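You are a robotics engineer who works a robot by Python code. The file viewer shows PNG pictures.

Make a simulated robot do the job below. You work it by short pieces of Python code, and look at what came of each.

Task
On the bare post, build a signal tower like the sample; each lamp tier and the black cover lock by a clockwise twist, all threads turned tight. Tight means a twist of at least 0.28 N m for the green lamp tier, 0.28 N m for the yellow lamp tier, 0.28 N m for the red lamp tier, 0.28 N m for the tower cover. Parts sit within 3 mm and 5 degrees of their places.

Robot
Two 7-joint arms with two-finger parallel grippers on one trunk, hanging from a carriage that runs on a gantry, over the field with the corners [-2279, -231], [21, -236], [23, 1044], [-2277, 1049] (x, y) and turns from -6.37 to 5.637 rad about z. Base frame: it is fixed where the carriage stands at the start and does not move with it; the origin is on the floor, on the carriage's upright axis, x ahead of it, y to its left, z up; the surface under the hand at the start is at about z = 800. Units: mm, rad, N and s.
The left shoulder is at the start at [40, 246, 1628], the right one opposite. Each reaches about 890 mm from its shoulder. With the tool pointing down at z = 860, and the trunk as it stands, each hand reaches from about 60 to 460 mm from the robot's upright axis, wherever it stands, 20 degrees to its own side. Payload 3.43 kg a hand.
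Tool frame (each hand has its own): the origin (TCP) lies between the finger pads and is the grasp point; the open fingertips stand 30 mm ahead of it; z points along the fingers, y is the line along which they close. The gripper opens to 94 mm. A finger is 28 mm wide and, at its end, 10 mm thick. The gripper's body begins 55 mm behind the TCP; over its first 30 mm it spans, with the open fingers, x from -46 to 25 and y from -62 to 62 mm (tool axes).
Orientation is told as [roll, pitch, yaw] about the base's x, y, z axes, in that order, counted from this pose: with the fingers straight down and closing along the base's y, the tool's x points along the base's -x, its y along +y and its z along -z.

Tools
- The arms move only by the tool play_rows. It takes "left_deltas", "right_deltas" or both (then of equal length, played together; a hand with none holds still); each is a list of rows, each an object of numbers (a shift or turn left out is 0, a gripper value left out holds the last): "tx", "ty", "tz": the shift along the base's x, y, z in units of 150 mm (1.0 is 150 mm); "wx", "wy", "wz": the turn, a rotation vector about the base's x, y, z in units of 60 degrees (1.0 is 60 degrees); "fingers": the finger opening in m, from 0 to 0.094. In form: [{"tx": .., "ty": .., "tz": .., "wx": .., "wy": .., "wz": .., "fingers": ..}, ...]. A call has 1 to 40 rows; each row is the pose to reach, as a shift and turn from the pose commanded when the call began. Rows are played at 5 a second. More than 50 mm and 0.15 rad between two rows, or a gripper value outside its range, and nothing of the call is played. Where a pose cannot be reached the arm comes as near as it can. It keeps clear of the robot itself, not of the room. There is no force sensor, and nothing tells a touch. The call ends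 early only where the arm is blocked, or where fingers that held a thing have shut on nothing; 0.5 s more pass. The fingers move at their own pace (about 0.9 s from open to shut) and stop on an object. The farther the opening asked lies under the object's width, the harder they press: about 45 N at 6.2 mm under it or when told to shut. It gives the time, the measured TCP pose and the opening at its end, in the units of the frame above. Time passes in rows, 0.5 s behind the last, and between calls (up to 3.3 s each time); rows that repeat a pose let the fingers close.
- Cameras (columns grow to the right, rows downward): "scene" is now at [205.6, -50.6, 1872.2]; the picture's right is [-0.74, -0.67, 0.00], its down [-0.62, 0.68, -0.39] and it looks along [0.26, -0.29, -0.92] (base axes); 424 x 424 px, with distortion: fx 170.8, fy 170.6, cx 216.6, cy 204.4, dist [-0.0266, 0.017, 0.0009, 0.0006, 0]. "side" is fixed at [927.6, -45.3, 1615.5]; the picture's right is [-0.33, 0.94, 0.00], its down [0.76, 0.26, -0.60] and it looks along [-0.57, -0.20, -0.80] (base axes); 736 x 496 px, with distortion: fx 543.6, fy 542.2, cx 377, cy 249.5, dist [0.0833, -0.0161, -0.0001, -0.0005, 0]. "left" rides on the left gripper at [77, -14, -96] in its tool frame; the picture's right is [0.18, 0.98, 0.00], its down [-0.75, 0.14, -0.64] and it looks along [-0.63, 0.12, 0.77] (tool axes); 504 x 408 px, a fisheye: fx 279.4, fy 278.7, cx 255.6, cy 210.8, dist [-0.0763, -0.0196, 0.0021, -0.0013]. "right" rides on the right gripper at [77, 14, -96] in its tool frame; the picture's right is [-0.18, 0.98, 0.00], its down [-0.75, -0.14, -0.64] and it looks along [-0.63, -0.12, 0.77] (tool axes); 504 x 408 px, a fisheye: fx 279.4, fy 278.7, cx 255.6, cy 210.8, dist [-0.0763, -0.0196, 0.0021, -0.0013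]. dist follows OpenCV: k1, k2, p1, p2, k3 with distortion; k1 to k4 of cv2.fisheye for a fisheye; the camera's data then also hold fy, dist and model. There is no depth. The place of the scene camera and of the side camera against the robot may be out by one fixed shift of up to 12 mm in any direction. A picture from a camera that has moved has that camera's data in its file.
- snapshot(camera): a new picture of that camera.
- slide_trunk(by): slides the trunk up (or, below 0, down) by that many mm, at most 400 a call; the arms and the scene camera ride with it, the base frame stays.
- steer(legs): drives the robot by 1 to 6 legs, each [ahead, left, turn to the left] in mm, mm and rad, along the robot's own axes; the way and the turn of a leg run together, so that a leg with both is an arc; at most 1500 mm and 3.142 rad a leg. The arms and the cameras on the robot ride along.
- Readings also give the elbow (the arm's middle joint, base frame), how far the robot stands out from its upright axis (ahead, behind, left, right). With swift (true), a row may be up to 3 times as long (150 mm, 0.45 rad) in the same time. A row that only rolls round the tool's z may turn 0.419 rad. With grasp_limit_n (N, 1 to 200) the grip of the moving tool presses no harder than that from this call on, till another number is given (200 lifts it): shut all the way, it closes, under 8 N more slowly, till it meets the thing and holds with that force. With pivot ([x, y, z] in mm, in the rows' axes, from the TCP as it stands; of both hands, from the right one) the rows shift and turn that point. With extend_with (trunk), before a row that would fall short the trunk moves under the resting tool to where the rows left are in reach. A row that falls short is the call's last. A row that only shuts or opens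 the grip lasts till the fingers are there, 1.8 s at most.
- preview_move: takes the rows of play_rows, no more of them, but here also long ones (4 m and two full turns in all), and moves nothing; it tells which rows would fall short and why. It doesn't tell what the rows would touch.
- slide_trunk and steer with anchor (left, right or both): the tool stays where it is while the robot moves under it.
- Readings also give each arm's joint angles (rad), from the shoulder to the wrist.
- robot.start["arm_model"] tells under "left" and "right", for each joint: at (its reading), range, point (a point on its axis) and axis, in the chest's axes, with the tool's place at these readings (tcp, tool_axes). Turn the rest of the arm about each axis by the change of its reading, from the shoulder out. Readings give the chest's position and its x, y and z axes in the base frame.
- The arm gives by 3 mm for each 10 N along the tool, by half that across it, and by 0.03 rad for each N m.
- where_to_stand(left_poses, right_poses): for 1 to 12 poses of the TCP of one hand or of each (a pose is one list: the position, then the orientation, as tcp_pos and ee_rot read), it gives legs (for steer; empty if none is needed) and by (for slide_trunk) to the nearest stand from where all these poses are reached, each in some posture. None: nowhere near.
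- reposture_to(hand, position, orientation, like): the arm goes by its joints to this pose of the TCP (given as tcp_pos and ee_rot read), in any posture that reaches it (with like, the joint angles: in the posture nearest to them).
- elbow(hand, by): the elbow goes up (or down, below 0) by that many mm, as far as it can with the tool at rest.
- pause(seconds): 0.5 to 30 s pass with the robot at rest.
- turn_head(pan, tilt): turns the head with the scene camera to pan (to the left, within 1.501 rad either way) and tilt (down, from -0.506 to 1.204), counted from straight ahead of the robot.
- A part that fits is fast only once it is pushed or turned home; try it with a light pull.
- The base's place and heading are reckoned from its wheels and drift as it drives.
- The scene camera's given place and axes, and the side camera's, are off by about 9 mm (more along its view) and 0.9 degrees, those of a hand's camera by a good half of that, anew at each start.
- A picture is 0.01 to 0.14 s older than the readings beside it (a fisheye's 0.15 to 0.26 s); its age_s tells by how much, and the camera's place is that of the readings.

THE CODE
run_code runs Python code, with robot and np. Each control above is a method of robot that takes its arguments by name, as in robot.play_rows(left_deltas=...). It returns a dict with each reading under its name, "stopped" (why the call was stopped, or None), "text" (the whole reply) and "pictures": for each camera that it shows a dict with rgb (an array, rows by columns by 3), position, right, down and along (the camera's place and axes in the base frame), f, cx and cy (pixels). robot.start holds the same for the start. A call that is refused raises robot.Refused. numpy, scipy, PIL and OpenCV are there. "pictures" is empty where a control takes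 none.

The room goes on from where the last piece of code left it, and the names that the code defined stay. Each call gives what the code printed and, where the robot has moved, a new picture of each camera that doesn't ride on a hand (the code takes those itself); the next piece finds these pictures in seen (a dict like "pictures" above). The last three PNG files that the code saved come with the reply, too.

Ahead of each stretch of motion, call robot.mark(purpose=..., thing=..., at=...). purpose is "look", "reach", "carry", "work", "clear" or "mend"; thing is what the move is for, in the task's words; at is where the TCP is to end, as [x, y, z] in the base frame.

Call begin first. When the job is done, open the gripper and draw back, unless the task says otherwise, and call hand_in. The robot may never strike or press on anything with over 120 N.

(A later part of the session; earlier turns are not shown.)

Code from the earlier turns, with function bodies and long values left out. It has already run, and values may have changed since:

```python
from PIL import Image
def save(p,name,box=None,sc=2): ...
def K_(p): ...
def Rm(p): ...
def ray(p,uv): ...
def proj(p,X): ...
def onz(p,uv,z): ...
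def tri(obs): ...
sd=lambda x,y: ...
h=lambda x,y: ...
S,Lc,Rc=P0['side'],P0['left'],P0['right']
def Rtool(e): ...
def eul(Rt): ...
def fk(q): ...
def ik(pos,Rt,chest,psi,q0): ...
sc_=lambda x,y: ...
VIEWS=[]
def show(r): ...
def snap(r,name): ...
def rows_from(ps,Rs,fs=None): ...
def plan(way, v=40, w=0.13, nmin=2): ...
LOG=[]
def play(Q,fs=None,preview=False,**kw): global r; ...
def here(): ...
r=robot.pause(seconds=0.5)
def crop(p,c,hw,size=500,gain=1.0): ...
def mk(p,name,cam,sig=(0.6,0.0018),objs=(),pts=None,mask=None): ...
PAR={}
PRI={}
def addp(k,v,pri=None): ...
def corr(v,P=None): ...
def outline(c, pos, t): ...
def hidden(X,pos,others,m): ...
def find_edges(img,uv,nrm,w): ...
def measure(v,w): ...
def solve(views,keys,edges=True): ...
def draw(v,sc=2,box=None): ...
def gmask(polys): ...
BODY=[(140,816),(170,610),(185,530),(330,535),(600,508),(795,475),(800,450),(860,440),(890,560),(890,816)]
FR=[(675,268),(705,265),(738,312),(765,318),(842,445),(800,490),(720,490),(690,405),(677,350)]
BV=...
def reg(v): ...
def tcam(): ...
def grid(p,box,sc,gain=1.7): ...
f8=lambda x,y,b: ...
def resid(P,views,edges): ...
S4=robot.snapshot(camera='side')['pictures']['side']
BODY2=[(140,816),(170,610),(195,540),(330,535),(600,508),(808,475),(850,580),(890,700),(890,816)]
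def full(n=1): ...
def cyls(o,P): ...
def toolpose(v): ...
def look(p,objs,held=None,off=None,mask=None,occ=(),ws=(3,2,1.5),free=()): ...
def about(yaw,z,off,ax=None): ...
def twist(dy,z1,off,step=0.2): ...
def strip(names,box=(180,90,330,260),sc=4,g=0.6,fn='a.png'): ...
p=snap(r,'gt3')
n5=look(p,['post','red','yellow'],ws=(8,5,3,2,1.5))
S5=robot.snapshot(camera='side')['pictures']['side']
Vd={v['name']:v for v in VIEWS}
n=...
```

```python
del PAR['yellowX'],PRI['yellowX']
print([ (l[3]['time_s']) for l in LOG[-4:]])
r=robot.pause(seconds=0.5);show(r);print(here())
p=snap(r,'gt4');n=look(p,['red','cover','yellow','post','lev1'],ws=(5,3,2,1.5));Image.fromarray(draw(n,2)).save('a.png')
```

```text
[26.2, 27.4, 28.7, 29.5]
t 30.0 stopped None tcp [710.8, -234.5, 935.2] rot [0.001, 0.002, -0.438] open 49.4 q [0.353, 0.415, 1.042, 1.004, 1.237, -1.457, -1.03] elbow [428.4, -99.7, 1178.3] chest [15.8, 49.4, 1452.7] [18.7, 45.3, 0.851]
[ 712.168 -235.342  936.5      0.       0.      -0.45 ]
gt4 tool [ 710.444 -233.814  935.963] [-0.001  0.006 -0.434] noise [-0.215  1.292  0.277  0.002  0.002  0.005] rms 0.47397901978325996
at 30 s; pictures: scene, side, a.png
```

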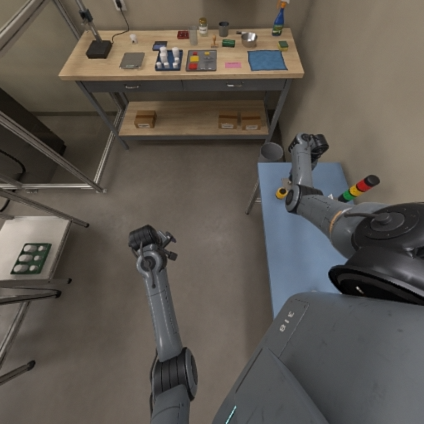

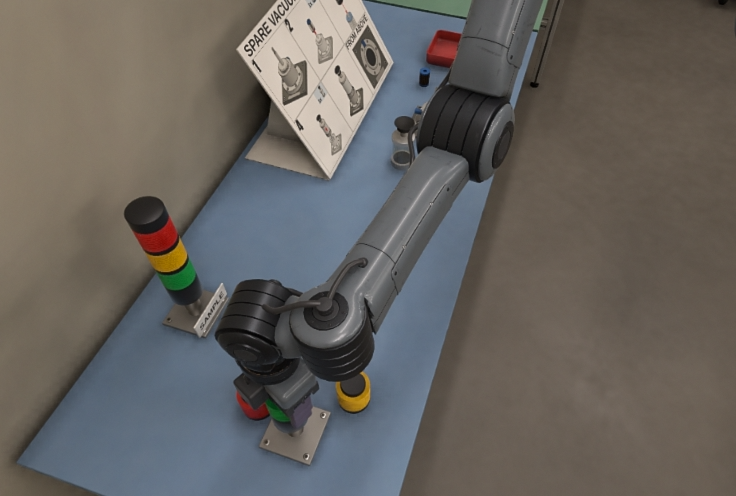

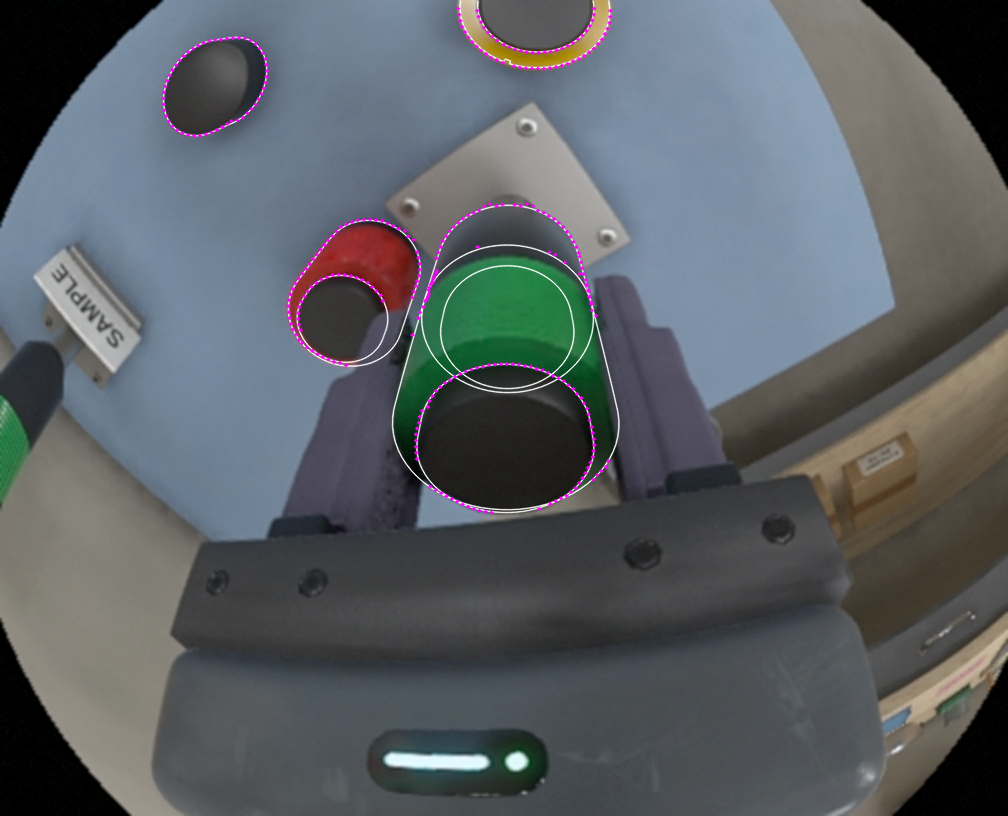

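```python
BV.append(n);full()
yx,yy=PAR['yellow']
robot.mark(purpose='clear',thing='green lamp tier',at=[672,-212,938])
play([here()],0.078)
robot.mark(purpose='reach',thing='yellow lamp tier',at=[float(yx),float(yy),838])
Q=plan([[672,-213,938,0,0,-0.45],[yx+4,yy-5,920,0,0,-0.45],[yx,yy,893,0,0,-0.45]],v=28)
play(np.vstack([Q,Q[-1:]]))
p=snap(r,'oy')
def fmask(op):
    a=(op-50.3)/(94-50.3)
    fl=np.array([(195,530),(255,400),(280,380),(305,330),(335,325),(363,400),(350,470),(332,540)]);fl2=np.array([(265,525),(330,380),(355,370),(375,312),(412,308),(425,385),(420,460),(415,535)])
    fr=np.array(FR);fr2=np.array([(598,280),(628,276),(650,325),(675,328),(742,465),(700,500),(622,505),(608,420),(600,360)])
    return gmask([BODY if a>.5 else BODY2,fl2+a*(fl-fl2),fr2+a*(fr-fr2)])
addp('yellow2',PAR['yellow'],50)
n=look(p,['yellow2','cover','red'],mask=fmask(78),occ=['post','lev1'],free=['yellow2']);Image.fromarray(draw(n,2)).save('a.png')
```

```text
T [797.824] +- [1.025]
R [24.688] +- [0.042]
H [48.016] +- [0.125]
rs [18.484] +- [0.037]
hs [6.263] +- [0.086]
Hc [18.764] +- [0.163]
zp [897.753] +- [1.001]
zb [861.107] +- [1.025]
green0 [ 427.839 -334.952] +- [0.515 0.418]
green1 [ 416.072 -283.48 ] +- [0.49  0.398]
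yellow [ 637.441 -171.875] +- [0.554 0.456]
red [ 692.304 -303.467] +- [0.595 0.496]
cover [ 564.503 -293.719] +- [0.523 0.411]
post [ 710.977 -235.094] +- [0.594 0.502]
sample [ 580.483 -474.131] +- [0.673 0.547]
cam_right [ 1.477  1.124 -3.778  0.006 -0.    -0.   ] +- [0.264 0.507 0.918 0.001 0.001 0.001]
cam_side [ 5.02   7.771  5.3    0.005 -0.008 -0.002] +- [1.224 1.379 1.437 0.001 0.001 0.002]
tip [13.371 47.093 30.137] +- [0.23  0.241 0.672]
green2 [ 415.528 -284.997] +- [0.832 0.77 ]
held1 [ 709.954 -238.557  949.966] +- [0.589 0.514 1.023]
held2 [ 712.999 -233.818  907.168] +- [50. 50. 50.]
held3 [ 710.596 -235.509  900.728] +- [50. 50. 50.]
t 30.8 stopped None tcp [712.4, -236.0, 936.1] rot [0.0, 0.002, -0.448] open 78.2 q [0.356, 0.417, 1.047, 0.998, 1.234, -1.452, -1.019] elbow [431.3, -98.4, 1175.4] chest [16.0, 49.5, 1452.7] [18.8, 45.3, 0.851]
   rows 1 cmd [ 712.168 -235.342  936.5      0.       0.      -0.45 ] meas-cmd [ 0.232 -0.658 -0.4  ] [0.001 0.002 0.002]
t 32.6 stopped None tcp [636.4, -171.6, 891.5] rot [0.0, 0.002, -0.448] open 78.2 q [0.173, 0.134, 0.96, 1.328, 1.131, -1.499, -0.791] elbow [331.1, -71.9, 1129.6] chest [16.1, 49.6, 1453.0] [18.7, 45.3, 0.851]
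   rows 8 cmd [ 637.441 -171.875  893.       0.       0.      -0.45 ] meas-cmd [-1.041  0.275 -1.5  ] [0.001 0.002 0.002]
oy tool [ 636.618 -171.3    896.705] [-0.001  0.004 -0.447] noise [-1.258  0.263  5.133  0.001  0.002  0.001] rms 0.414912558555473
   yellow2 [ 636.692 -171.211]
at 33 s; pictures: scene, side, a.png
```

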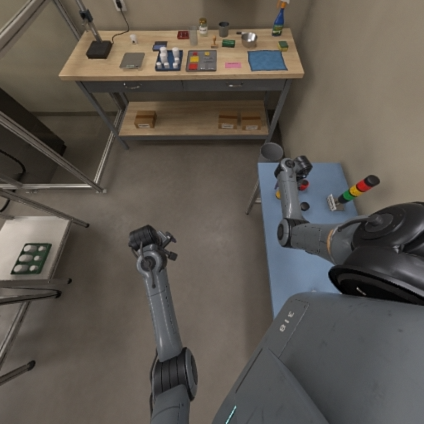

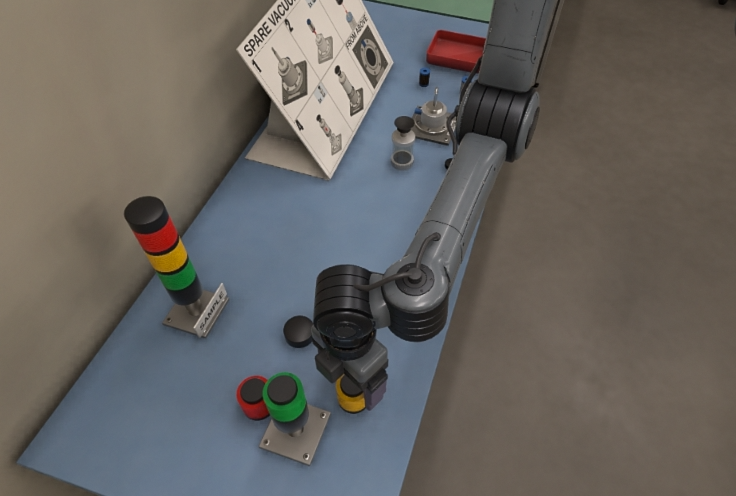

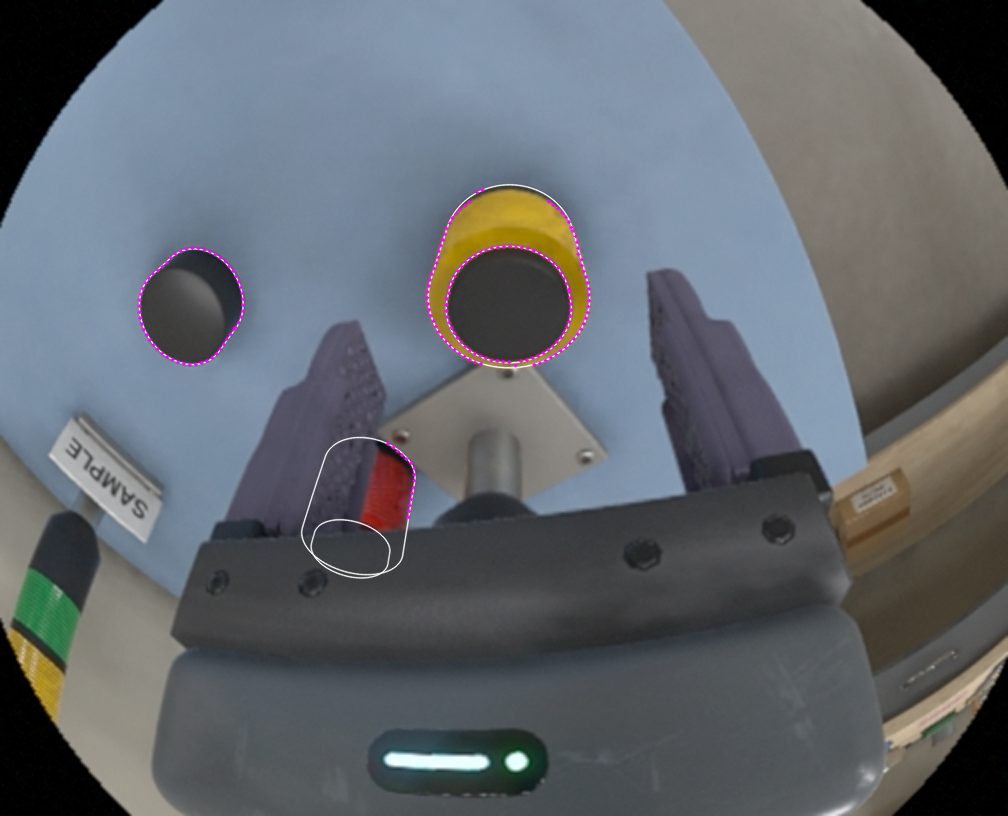

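```python
robot.mark(purpose='reach',thing='yellow lamp tier',at=[float(yx),float(yy),838])
Q=plan([[yx+0.4,yy,838.5,0,0,-0.45]],v=22)
fs=list(np.linspace(0.078,0.066,len(Q)))+[0.0]
play(np.vstack([Q,Q[-1:]]),fs,grasp_limit_n=27)
p=snap(r,'ygrip')
n=look(p,['yellow2','cover'],occ=['post','lev1'],free=['yellow2']);Image.fromarray(draw(n,2)).save('a.png')
tp,Rt=toolpose(n);OFF=Rt.T@(np.r_[PAR['yellow2'],PAR['T']]-tp);print(OFF)
```

```text
t 34.6 stopped None tcp [637.1, -173.1, 837.2] rot [-0.002, 0.0, -0.451] open 49.5 q [0.3, 0.091, 1.19, 1.171, 0.895, -1.253, -0.744] elbow [346.4, -33.6, 1134.1] chest [16.0, 49.6, 1453.0] [18.7, 45.3, 0.851]
   rows 5 cmd [ 637.841 -171.875  838.5      0.       0.      -0.45 ] meas-cmd [-0.741 -1.225 -1.3  ] [-0.002  0.001 -0.001]
ygrip tool [ 637.042 -172.127  837.233] [ 0.001  0.001 -0.451] noise [-1.212 -0.602 -0.08   0.001  0.    -0.001] rms 0.4301431951139423
   yellow2 [ 636.935 -172.492]
[-0.103 -0.397 39.409]
at 35 s; pictures: scene, side, a.png
```

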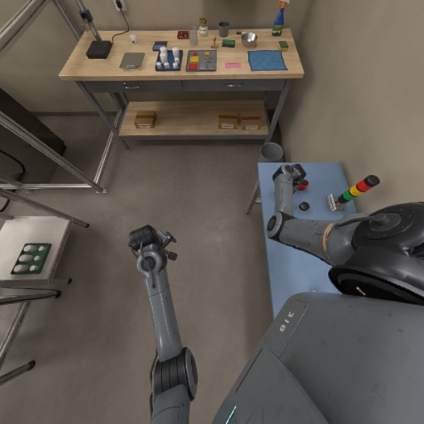

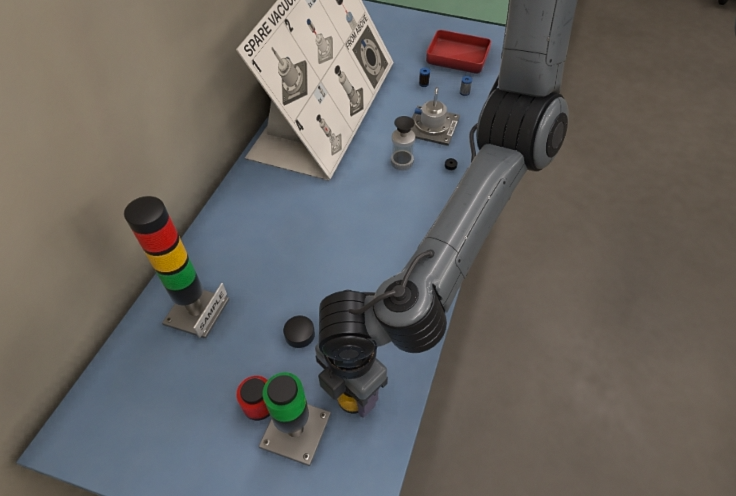

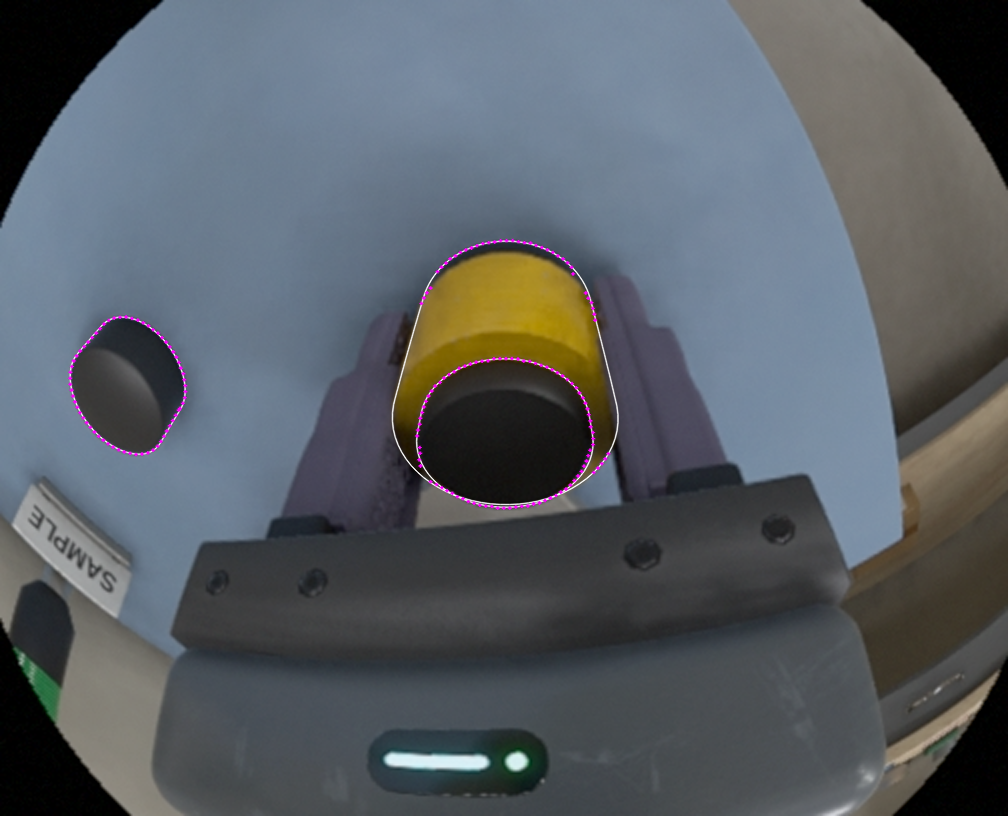

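```python
AX=PAR['post'].copy();c=here();e=about(1.2,997.5,OFF)
Q=plan([[c[0],c[1],900,0,0,-0.25],[c[0]+8,c[1]-7,985,0,0,0.2],[682,-210,1012,0,0,0.7],[e[0]-2,e[1]+2,1006,0,0,1.1],e],v=35,w=0.14)
robot.mark(purpose='carry',thing='yellow lamp tier',at=[float(e[0]),float(e[1]),986])
play(np.vstack([Q,Q[-1:]]))
p=snap(r,'ypost')
n=look(p,['post','lev1','red','cover'],'held4',OFF);Image.fromarray(draw(n,3,(120,0,440,280))).save('a.png')
```

```text
t 37.8 stopped None tcp [710.8, -236.0, 997.2] rot [0.003, 0.0, 1.2] open 49.1 q [0.11, 0.361, 1.009, 1.393, 0.468, -1.782, -1.848] elbow [370.9, -136.2, 1147.7] chest [16.0, 49.6, 1453.0] [18.7, 45.3, 0.851]
   rows 15 cmd [ 710.57  -235.046  997.5      0.       0.       1.2  ] meas-cmd [ 0.23  -0.954 -0.3  ] [0.001 0.003 0.   ]
ypost tool [ 709.528 -235.99   997.59 ] [ 0.005 -0.001  1.19 ] noise [-1.176 -0.341  0.764  0.002  0.002 -0.011] rms 0.46941039643575844
  held [ 709.702 -236.318  958.626] in tool [ 0.288 -0.471 38.962] post-held [1.275 1.223]
at 38 s; pictures: scene, side, a.png
```

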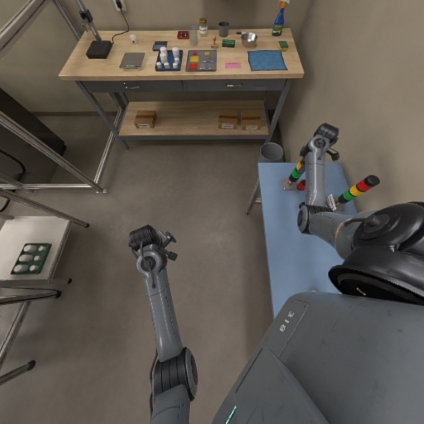

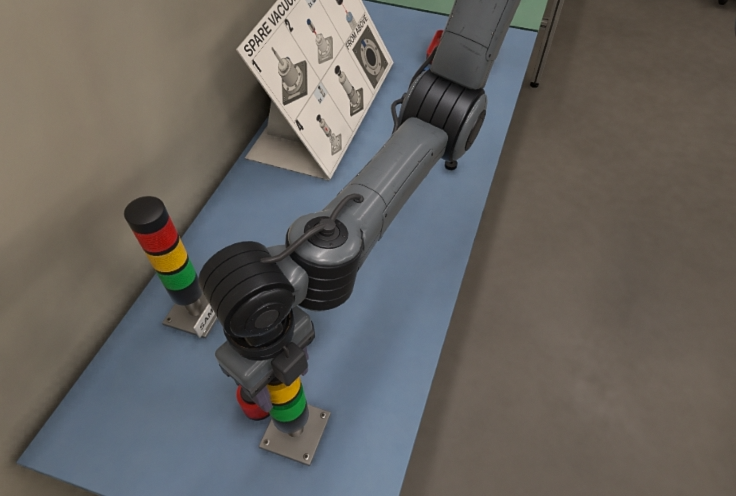

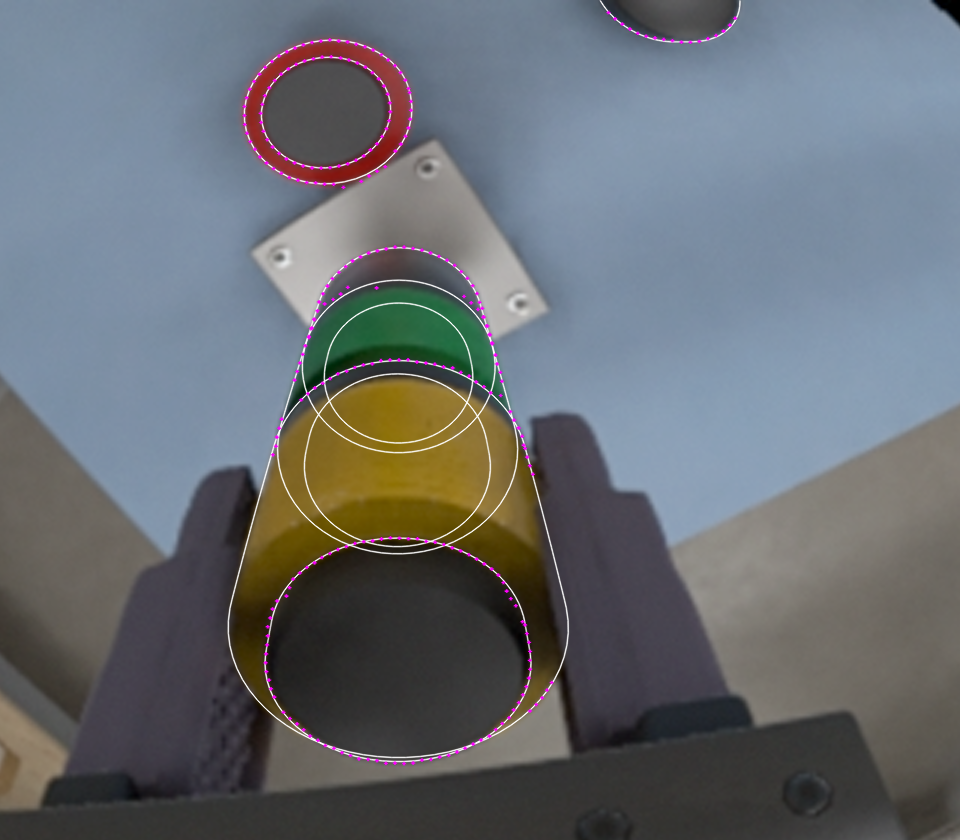

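```python
tgt=here()+[0.5,0.7,0,0,0,0];tgt[2]=985.3
robot.mark(purpose='carry',thing='yellow lamp tier',at=[float(x) for x in tgt[:3]])
play(plan([tgt],v=6));p=snap(r,'yseat')
gap=r['right_tcp_pos'][2]-OFF[2]-(PAR['zp'][0]+PAR['H'][0]);print('gap',gap)
def screw(off,z1,steps=(0.14,0.38,0.64,0.9,1.15,1.37,1.55,1.69,1.8,1.9)):
    c=here();return play([about(c[5]-a,c[2]+(z1-c[2])*min(1,a/1.5),off) for a in steps])
if gap<4.5:
    robot.mark(purpose='work',thing='yellow lamp tier',at=[float(AX[0]),float(AX[1]),985])
    screw(OFF,984.8);p=snap(r,'yt1');strip(['yseat','yt1'],box=(180,70,330,260),sc=5)
```

```text
t 38.8 stopped None tcp [710.2, -235.0, 988.0] rot [0.003, -0.001, 1.198] open 49.1 q [0.119, 0.353, 1.014, 1.37, 0.464, -1.754, -1.848] elbow [370.8, -133.9, 1147.7] chest [17.2, 50.2, 1452.8] [18.7, 45.4, 0.851]
   rows 4 cmd [ 711.07  -234.346  985.3      0.       0.       1.2  ] meas-cmd [-0.87  -0.654  2.7  ] [ 0.002  0.002 -0.002]
gap 2.821663438486098
t 41.9 stopped None tcp [711.1, -235.5, 984.7] rot [0.0, -0.002, -0.677] open 49.2 q [0.119, 0.382, 0.948, 1.33, 0.723, -1.752, -0.176] elbow [374.4, -139.0, 1152.1] chest [17.3, 49.9, 1452.7] [18.8, 45.3, 0.851]
   rows 10 cmd [ 711.154 -234.725  984.8      0.       0.      -0.7  ] meas-cmd [-0.054 -0.775 -0.1  ] [-0.001 -0.002  0.023]
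at 42 s; pictures: scene, side, a.png
```

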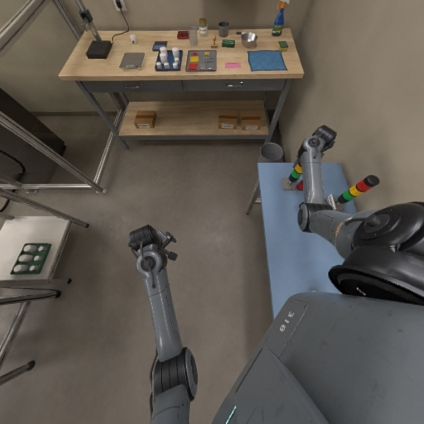

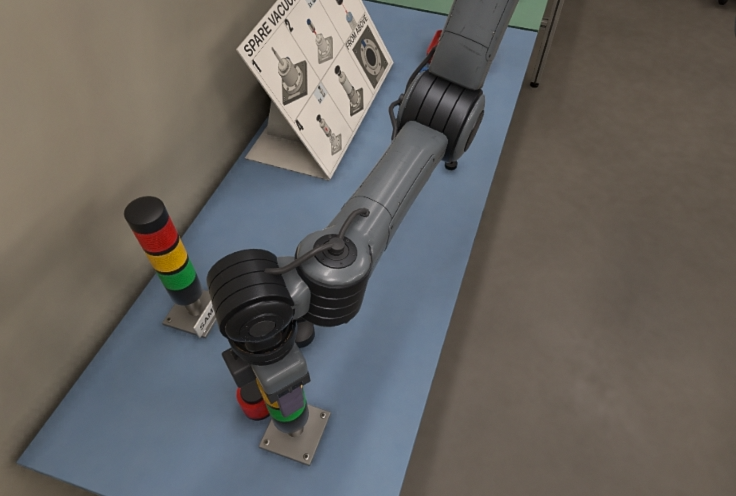

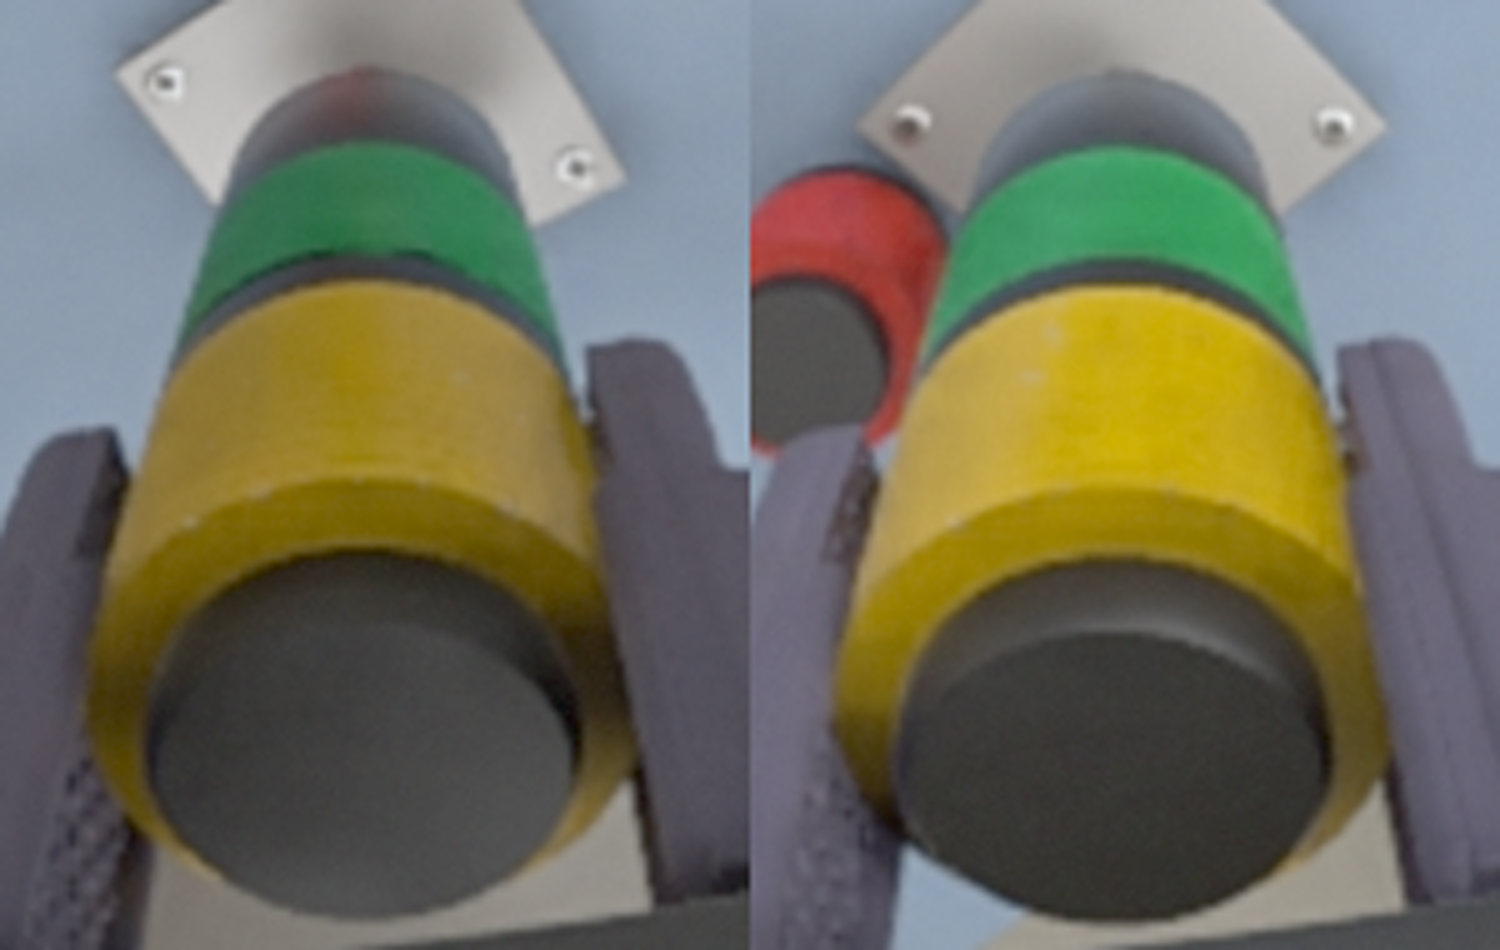

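```python
n=look(p,['post','lev1','lev2','red','cover'],ws=(6,4,3,2,1.5))
red=PAR['red'];u=(AX-red)/np.linalg.norm(AX-red);YR=float(np.arctan2(u[1],u[0]));TH=0.23
def lean(xy,zb,yaw,th=TH,piv=11.,hgt=29.5):
    Rt=Rtool([0,-th,yaw]);return np.r_[np.array([xy[0],xy[1],zb+hgt])-Rt@[0,0,piv],0,-th,yaw]
def box(x0,x1,y0,y1,z0,z1): return np.array(np.meshgrid(np.linspace(x0,x1,9),np.linspace(y0,y1,13),np.linspace(z0,z1,7))).reshape(3,-1).T
a_=np.linspace(0,2*np.pi,40)
HAND=np.vstack([box(-46,25,-62,62,-110,-55),box(-14,14,39,58,-55,30),box(-14,14,-58,-39,-55,30),box(55,100,-10,38,-125,-75)]+[np.c_[rr*np.cos(a_),rr*np.sin(a_),a_*0+z] for rr,z in((48,-115),(48,-135),(65,-150),(75,-170),(75,-190))])
def clear(Q,top):
    out=[]
    for q in Q:
        X=HAND@Rtool(q[3:]).T+q[:3];o=[]
        for c,t in((AX,top),(PAR['sample'],1065)):
            o.append(np.hypot(np.maximum(0,np.linalg.norm(X[:,:2]-c,axis=1)-25),np.maximum(0,X[:,2]-t)).min())
        out.append(o)
    return np.array(out).round()
G=lean(red,PAR['T'][0],YR);pre=G.copy();pre[:3]-=Rtool(G[3:])[:,2]*58
Q=plan([[AX[0]-2,AX[1]-3,1035,0,0,-0.3],[698,-283,1052,0,-0.06,0.25],[686,-328,1015,0,-0.14,0.8],[686,-326,940,0,-0.21,1.2],pre],v=35,w=0.14)
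print(G);print(np.c_[Q,clear(Q,1000)],clear([G],1000))
play(np.vstack([Q,(Q[-1]+G)/2,G]),preview=True)
```

```text
yt1 tool [ 710.823 -234.564  984.661] [ 0.001 -0.004 -0.676] noise [-1.641  1.013 -1.52  -0.001 -0.     0.001] rms 0.799628313562003
[ 691.644 -305.886  838.034    0.      -0.23     1.304]
[[ 711.082 -234.823  994.872    0.       0.      -0.638   14.     183.   ]
 [ 710.57  -235.546 1013.534    0.       0.      -0.515   13.     185.   ]
 [ 709.624 -237.002 1029.33     0.       0.      -0.379   12.     182.   ]
 [ 708.386 -239.652 1037.822    0.      -0.001   -0.244   12.     178.   ]
 [ 706.141 -248.27  1043.915    0.      -0.011   -0.108   14.     170.   ]
 [ 703.168 -261.087 1048.609    0.      -0.028    0.026   18.     159.   ]
 [ 699.985 -274.865 1051.42     0.      -0.048    0.16    21.     149.   ]
 [ 696.982 -286.954 1051.642    0.      -0.066    0.295   22.     135.   ]
 [ 693.307 -300.889 1046.767    0.      -0.084    0.429   18.     108.   ]
 [ 689.539 -314.935 1037.436    0.      -0.103    0.564   21.      80.   ]
 [ 686.768 -325.175 1025.239    0.      -0.124    0.698   34.      57.   ]
 [ 686.    -327.988 1011.499    0.      -0.145    0.832   42.      46.   ]
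 [ 686.    -327.696  992.112    0.      -0.168    0.966   47.      41.   ]
 [ 686.    -326.999  966.065    0.      -0.192    1.099   44.      32.   ]
 [ 686.099 -325.444  932.982    0.      -0.214    1.221   35.      28.   ]
 [ 687.385 -321.151  907.286    0.      -0.225    1.281   32.      31.   ]
 [ 688.16  -318.642  894.507    0.      -0.23     1.304   29.      33.   ]] [[16. 45.]]
19 rows: right hand would fall short: row 4, 5, 6, 7, 8, 9, 10, 11, 12, 13, 14, 15, 16, 17, 18, 19 (row 4: the arm would meet the robot's body; short by 5.0 mm and 0.07 rad; another posture of the arm reaches the last pose; with extend_with the robot looks for a place from which the rows are in reach)
at 42 s; pictures: scene, side
```

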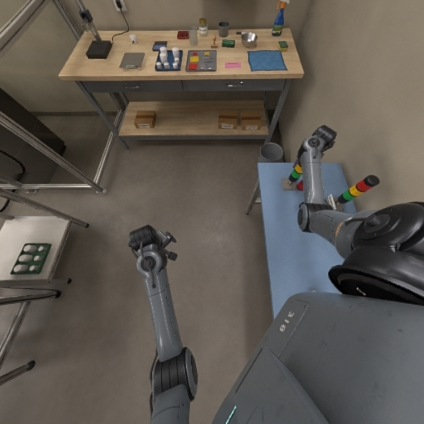

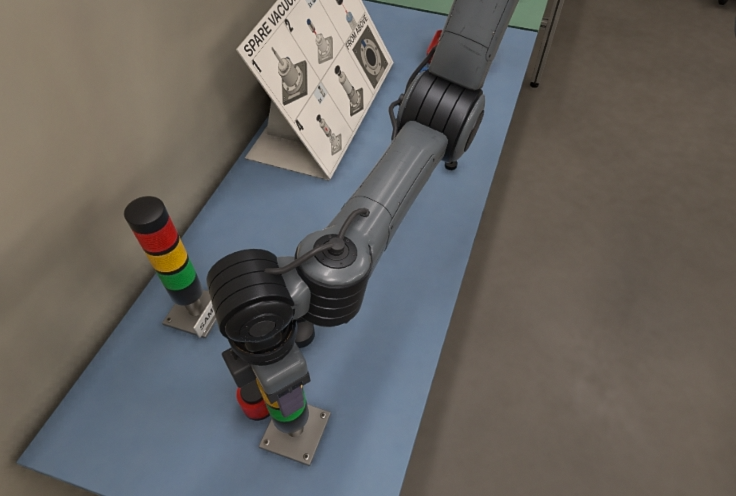

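```python
def orb(d,z,th,yaw): return [AX[0]-d*np.cos(yaw),AX[1]-d*np.sin(yaw),z,0,-th,yaw]
Q=plan([orb(25,987,0.05,-0.2),orb(58,985,0.13,0.4),orb(80,960,0.2,0.95),pre],v=35,w=0.14)
print(np.c_[Q,clear(Q,1000)])
play(np.vstack([Q,(Q[-1]+G)/2,G]),preview=True)
# the carry and twist after it
zs=PAR['zp'][0]+2*PAR['H'][0]
play(np.vstack([Q,G,orb(85,960,TH,YR),orb(70,1050,TH,YR),lean(AX,zs+20,YR),lean(AX,zs,YR)]+[lean(AX,zs,YR-a) for a in (0.3,0.6,0.9,1.2,1.5,1.8,2.0)]),preview=True)
```

```text
[[ 708.016 -233.199  985.276    0.      -0.005   -0.637   14.     183.   ]
 [ 701.766 -231.237  986.082    0.      -0.017   -0.511   13.     184.   ]
 [ 694.936 -230.318  986.702    0.      -0.031   -0.373   13.     182.   ]
 [ 688.155 -230.129  986.988    0.      -0.046   -0.234   14.     176.   ]
 [ 680.719 -231.453  986.935    0.      -0.062   -0.096   16.     170.   ]
 [ 671.976 -236.567  986.654    0.      -0.081    0.042   20.     160.   ]
 [ 663.903 -244.142  986.167    0.      -0.1      0.179   24.     149.   ]
 [ 658.574 -252.695  985.491    0.      -0.119    0.317   29.     139.   ]
 [ 657.639 -261.15   984.396    0.      -0.137    0.455   32.     131.   ]
 [ 658.528 -271.704  980.77     0.      -0.156    0.593   34.     105.   ]
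 [ 660.274 -283.476  974.463    0.      -0.174    0.731   38.      79.   ]
 [ 662.73  -294.64   965.9      0.      -0.191    0.869   33.      56.   ]
 [ 666.312 -303.604  954.201    0.      -0.206    1.007   29.      42.   ]
 [ 674.782 -311.216  930.658    0.      -0.218    1.146   26.      38.   ]
 [ 683.59  -316.361  906.869    0.      -0.226    1.252   28.      33.   ]
 [ 688.16  -318.642  894.507    0.      -0.23     1.304   29.      33.   ]]
18 rows: every row is in reach
28 rows: every row is in reach
at 42 s; pictures: scene, side
```

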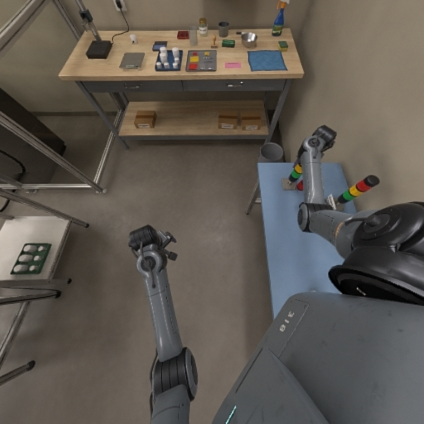

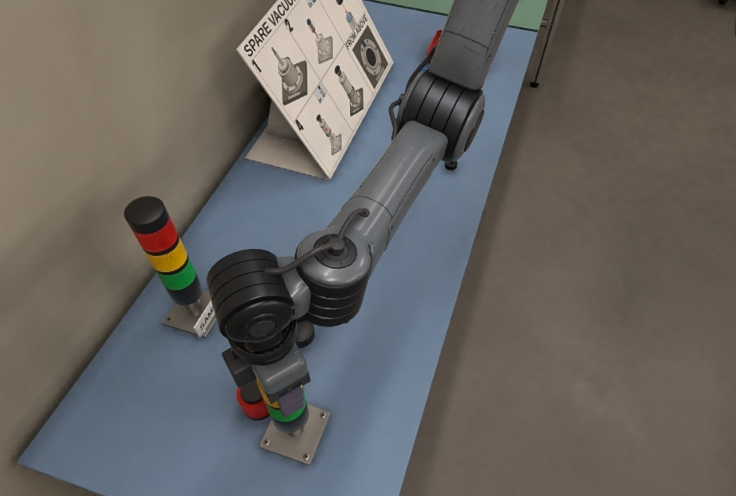

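```python
robot.mark(purpose='clear',thing='yellow lamp tier',at=[672,-236,986])
dp,dw=play([here()],0.080)
if abs(dw[2])<0.009:
    robot.mark(purpose='reach',thing='red lamp tier',at=[float(x) for x in G[:3]])
    play(np.vstack([Q,Q[-1:]]))
    p=snap(r,'ored');addp('red2',PAR['red'],50)
    n=look(p,['red2','cover','post'],mask=fmask(80),occ=['lev1'],free=['red2'],ws=(5,3,2,1.5));Image.fromarray(draw(n,2)).save('a.png')
    def joints(r):
        Rz=np.array(r['chest axes']).T;return fk(r['right_joint angles'])[2]@Rz.T+r['chest position']
    print(joints(r))
    save(robot.snapshot(camera='side')['pictures']['side'],'b.png',(100,180,420,480),4)
```

```text
t 42.6 stopped None tcp [711.9, -234.3, 984.3] rot [0.0, -0.003, -0.704] open 80.6 q [0.12, 0.382, 0.944, 1.326, 0.735, -1.749, -0.159] elbow [374.4, -139.0, 1152.1] chest [17.2, 50.2, 1452.7] [18.7, 45.4, 0.851]
   rows 1 cmd [ 711.154 -234.725  984.8      0.       0.      -0.7  ] meas-cmd [ 0.746  0.425 -0.5  ] [-0.002 -0.002 -0.004]
t 46.3 stopped None tcp [687.4, -318.8, 895.0] rot [-0.001, -0.232, 1.307] open 80.6 q [0.185, 0.435, 1.595, 0.977, -0.244, -1.51, -1.792] elbow [393.0, -150.5, 1162.4] chest [17.1, 50.4, 1452.8] [18.7, 45.4, 0.851]
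   rows 17 cmd [ 688.16  -318.642  894.507    0.      -0.23     1.304] meas-cmd [-0.76  -0.158  0.493] [ 0.002 -0.001  0.003]
ored tool [ 687.671 -320.555  895.627] [-0.002 -0.231  1.307] noise [ 0.216 -2.156  0.957 -0.001  0.001 -0.   ] rms 0.37387292517874965
   red2 [ 692.275 -303.629]
[[ 174.067  -33.01  1452.765]
 [ 229.168  -80.891 1452.751]
 [ 272.557  -96.188 1362.144]
 [ 393.267 -152.845 1163.509]
 [ 606.175 -326.246 1088.172]
 [ 675.619 -361.106 1079.8  ]
 [ 679.05  -348.822 1026.299]]
at 46 s; pictures: scene, side, a.png, b.png
```

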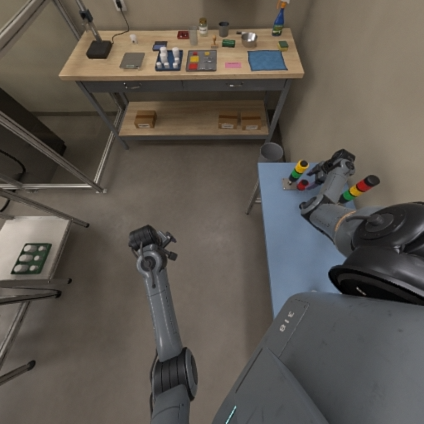

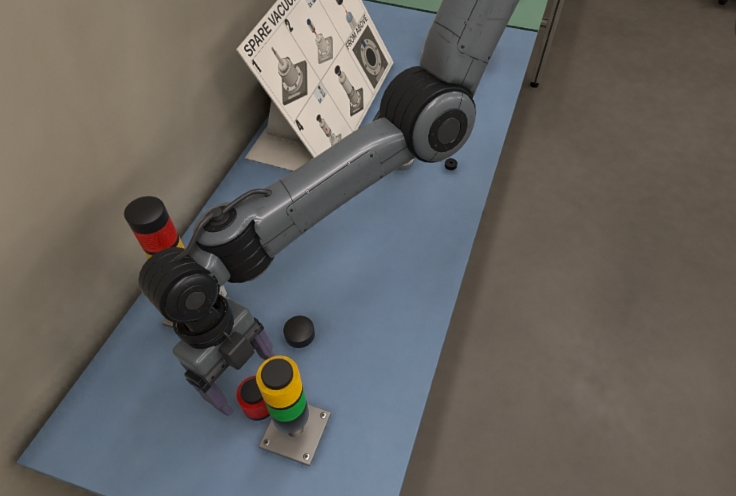

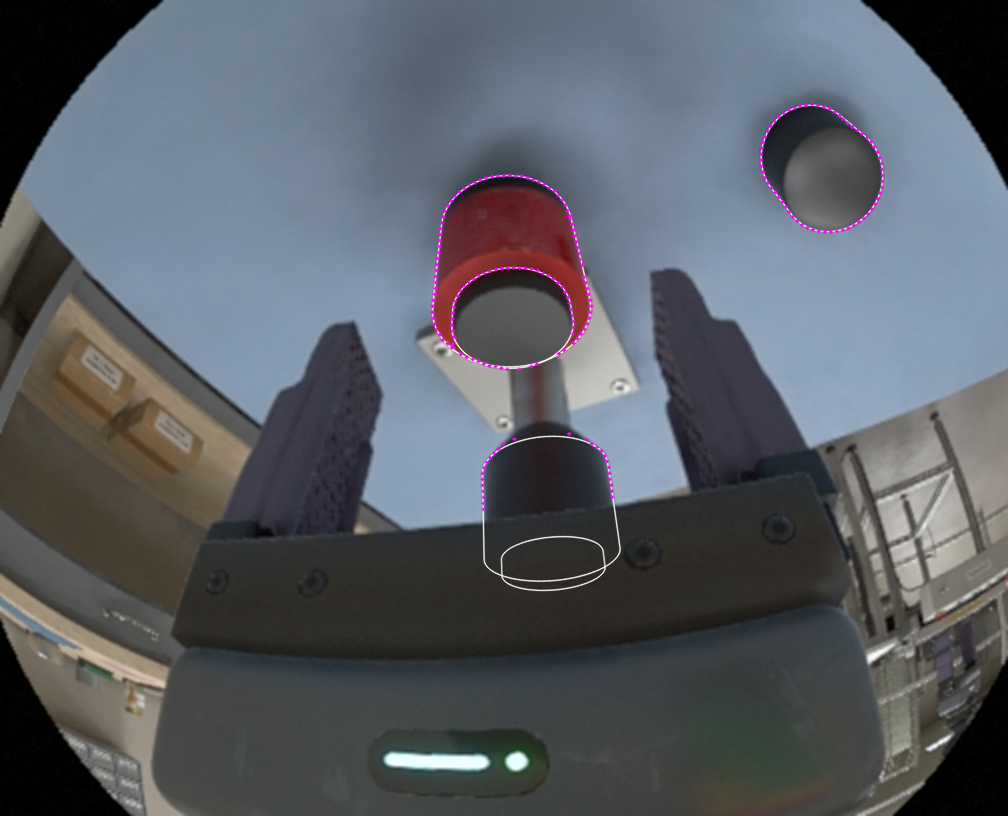

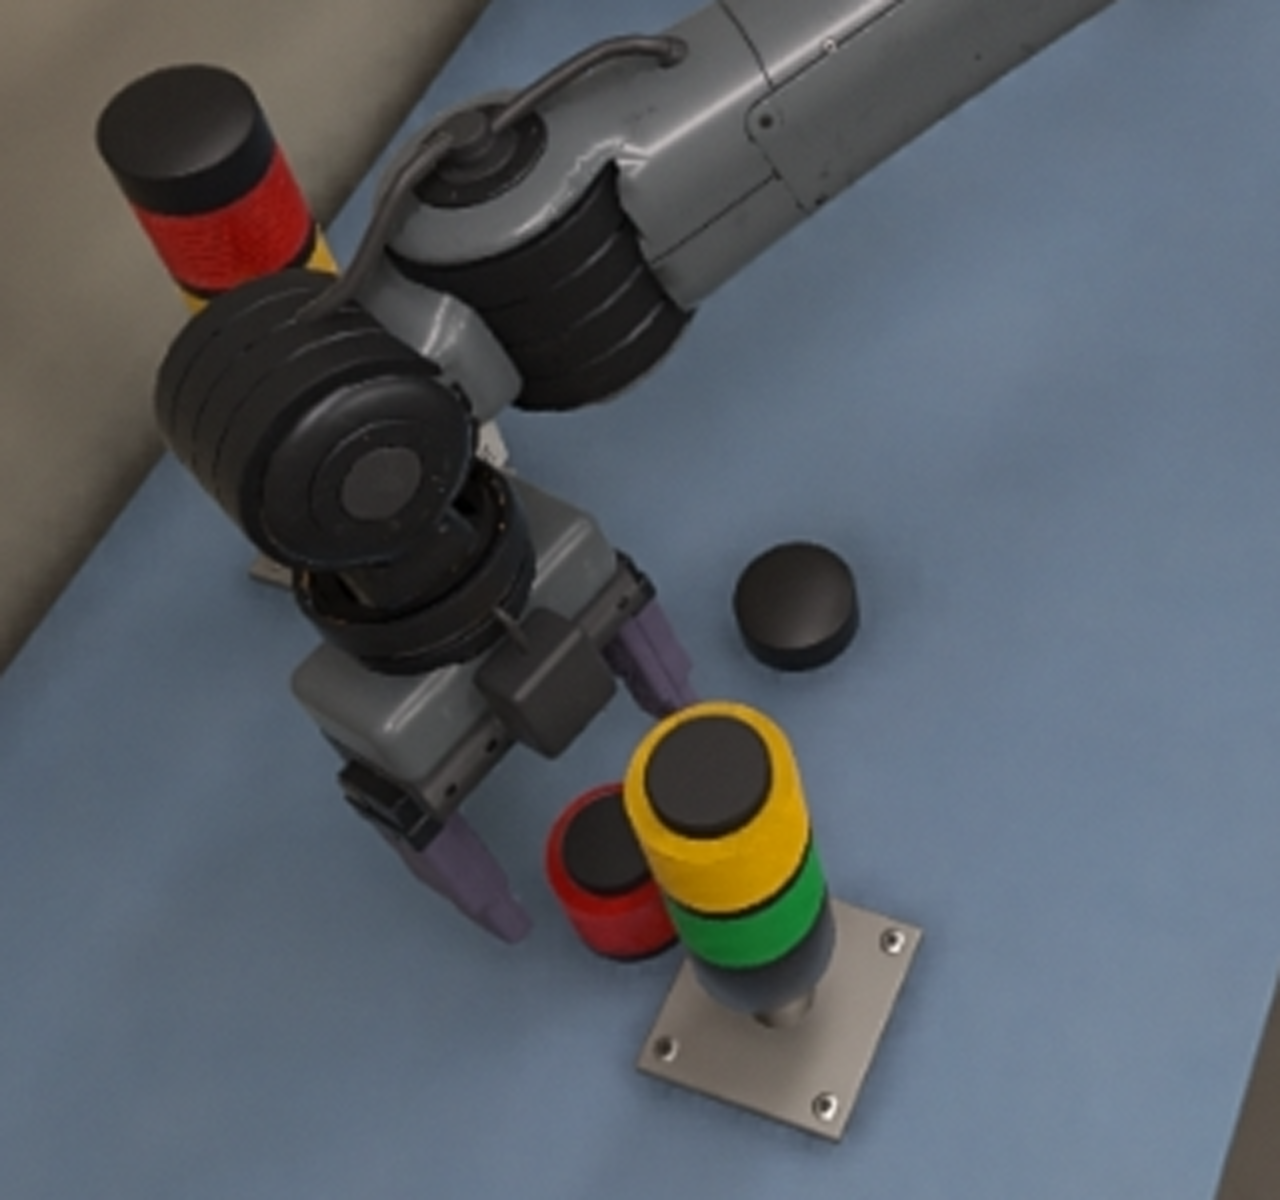

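```python
robot.mark(purpose='reach',thing='red lamp tier',at=[float(x) for x in G[:3]])
Q=plan([G+[0,0,0.5,0,0,0]],v=20)
fs=list(np.linspace(0.080,0.066,len(Q)))+[0.0]
play(np.vstack([Q,Q[-1:]]),fs,grasp_limit_n=27)
p=snap(r,'rgrip')
n=look(p,['red2','cover'],occ=['post'],free=['red2']);Image.fromarray(draw(n,2)).save('a.png')
tp,Rt=toolpose(n);OFF=Rt.T@(np.r_[PAR['red2'],PAR['T']]-tp);print(OFF,'nominal',Rtool(G[3:]).T@(np.r_[red,PAR['T']]-G[:3]))
```

```text
t 48.6 stopped None tcp [690.1, -306.4, 837.7] rot [0.001, -0.229, 1.307] open 51.3 q [0.164, 0.506, 1.546, 0.695, -0.211, -1.295, -1.794] elbow [406.0, -168.9, 1176.5] chest [17.2, 50.2, 1452.7] [18.7, 45.3, 0.851]
   rows 6 cmd [ 691.644 -305.886  838.534    0.      -0.23     1.304] meas-cmd [-1.544 -0.514 -0.834] [-0.001  0.001  0.003]
rgrip tool [ 690.175 -306.534  836.391] [-0.002 -0.223  1.309] noise [-1.363 -0.573 -0.722 -0.007 -0.001  0.001] rms 0.45212698140436963
   red2 [ 690.972 -303.8  ]
[ 5.74   0.022 38.245] nominal [ 6.725  0.    39.723]
at 49 s; pictures: scene, side, a.png
```

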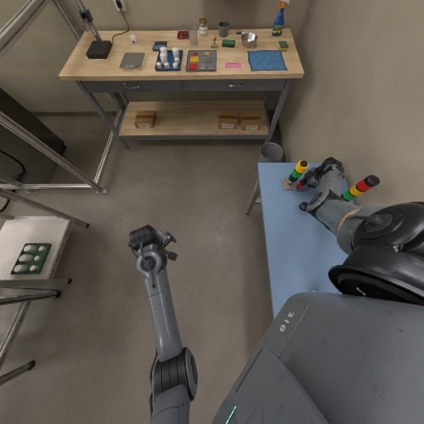

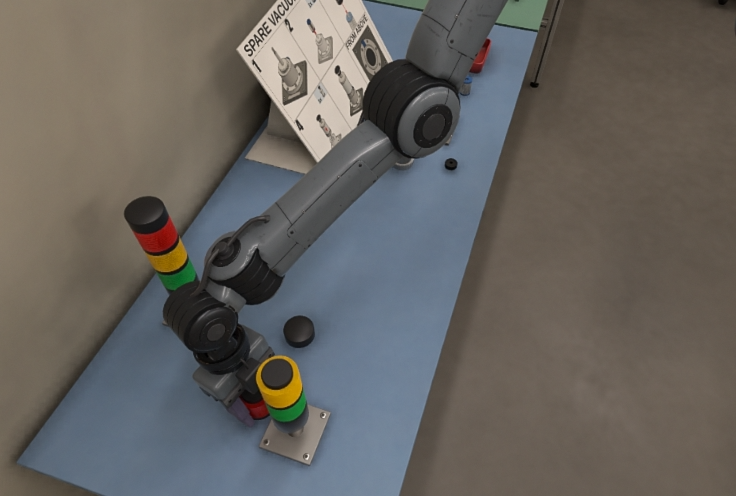

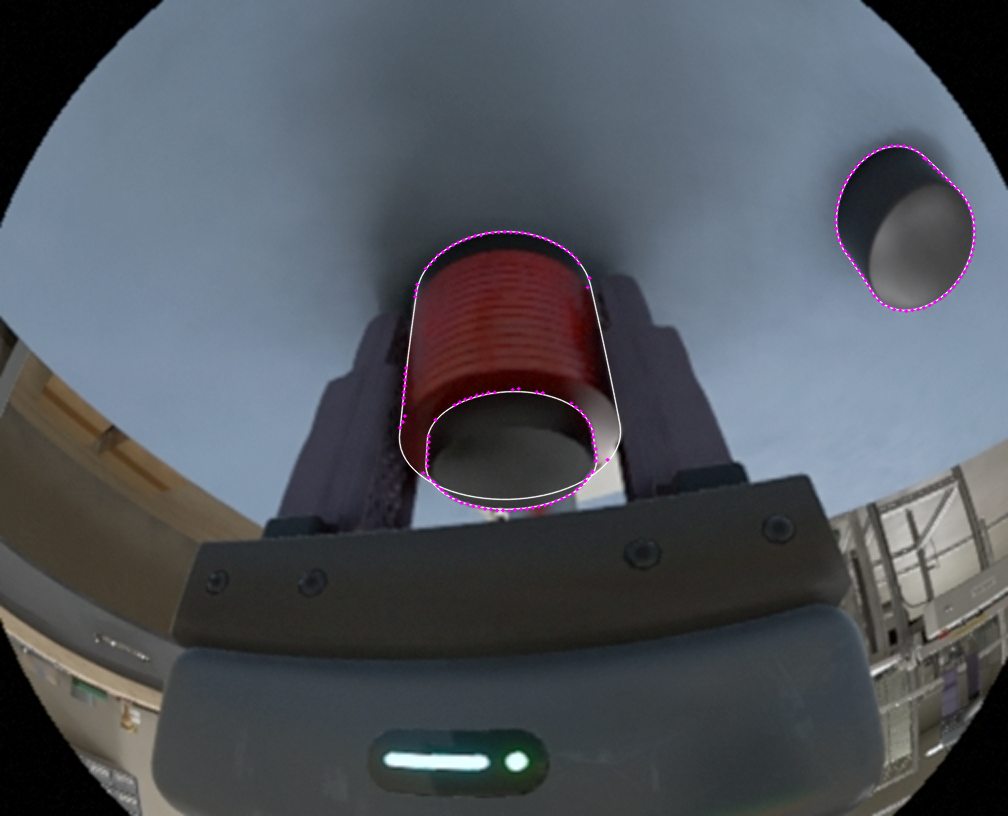

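```python
OFF=np.array([6.0,-0.2,38.7]);THh=0.227
def hold(xy,zb,yaw): return np.r_[np.array([xy[0],xy[1],zb])-Rtool([0,-THh,yaw])@OFF,0,-THh,yaw]
e=hold(AX,zs+13,YR)
Q=plan([hold(red-6*u,850,YR),hold(red-5*u,985,YR),hold(AX-42*u,1022,YR),hold(AX-5*u,1019,YR),e],v=30)
print(np.c_[Q,clear(Q,1000)]);play(Q,preview=True)
robot.mark(purpose='carry',thing='red lamp tier',at=[float(x) for x in hold(AX,zs,YR)[:3]])
play(np.vstack([Q,Q[-1:]]))
p=snap(r,'rpost')
n=look(p,['post','lev1','lev2'],'held5',OFF,ws=(5,3,2,1.5));Image.fromarray(draw(n,3,(120,0,440,280))).save('a.png')
S6=robot.snapshot(camera='side')['pictures']['side'];ns=mk(S6,'S6','side',None,['post','lev1','lev2','held5']);Image.fromarray(draw(ns,6,(220,310,380,480))).save('b.png')
```

```text
[[ 691.026 -307.898  850.891    0.      -0.229    1.304   18.      43.   ]
 [ 689.974 -311.321  875.696    0.      -0.227    1.304   22.      40.   ]
 [ 689.778 -311.958  903.25     0.      -0.227    1.304   22.      40.   ]
 [ 689.795 -311.898  930.826    0.      -0.227    1.304   22.      40.   ]
 [ 689.83  -311.769  958.402    0.      -0.227    1.304   31.      40.   ]
 [ 689.89  -311.548  985.977    0.      -0.227    1.304   46.      43.   ]
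 [ 689.988 -311.191 1013.55     0.      -0.227    1.304   45.      50.   ]
 [ 691.598 -305.293 1039.858    0.      -0.227    1.304   43.      62.   ]
 [ 696.782 -286.312 1058.764    0.      -0.227    1.304   42.      88.   ]
 [ 703.941 -260.098 1060.419    0.      -0.227    1.304   36.     112.   ]
 [ 709.223 -240.759 1055.962    0.      -0.227    1.304   28.     129.   ]
 [ 710.03  -237.804 1045.843    0.      -0.227    1.304   20.     129.   ]]
12 rows: every row is in reach
t 51.4 stopped None tcp [709.8, -237.9, 1044.6] rot [0.002, -0.226, 1.304] open 51.3 q [0.332, 0.314, 1.408, 1.494, -0.171, -1.925, -1.688] elbow [400.4, -87.3, 1157.4] chest [17.1, 50.2, 1452.3] [18.7, 45.3, 0.851]
   rows 13 cmd [ 710.03  -237.804 1045.843    0.      -0.227    1.304] meas-cmd [-0.23  -0.096 -1.243] [-0.     0.002  0.   ]
rpost tool [ 708.884 -241.227 1042.278] [-0.    -0.223  1.305] noise [-0.633 -2.034 -1.884 -0.002  0.002 -0.   ] rms 0.6715607081890537
  held [ 709.455 -238.76  1003.896] in tool [ 6.038  0.098 37.99 ] post-held [1.522 3.665]
at 51 s; pictures: scene, side, a.png, b.png
```

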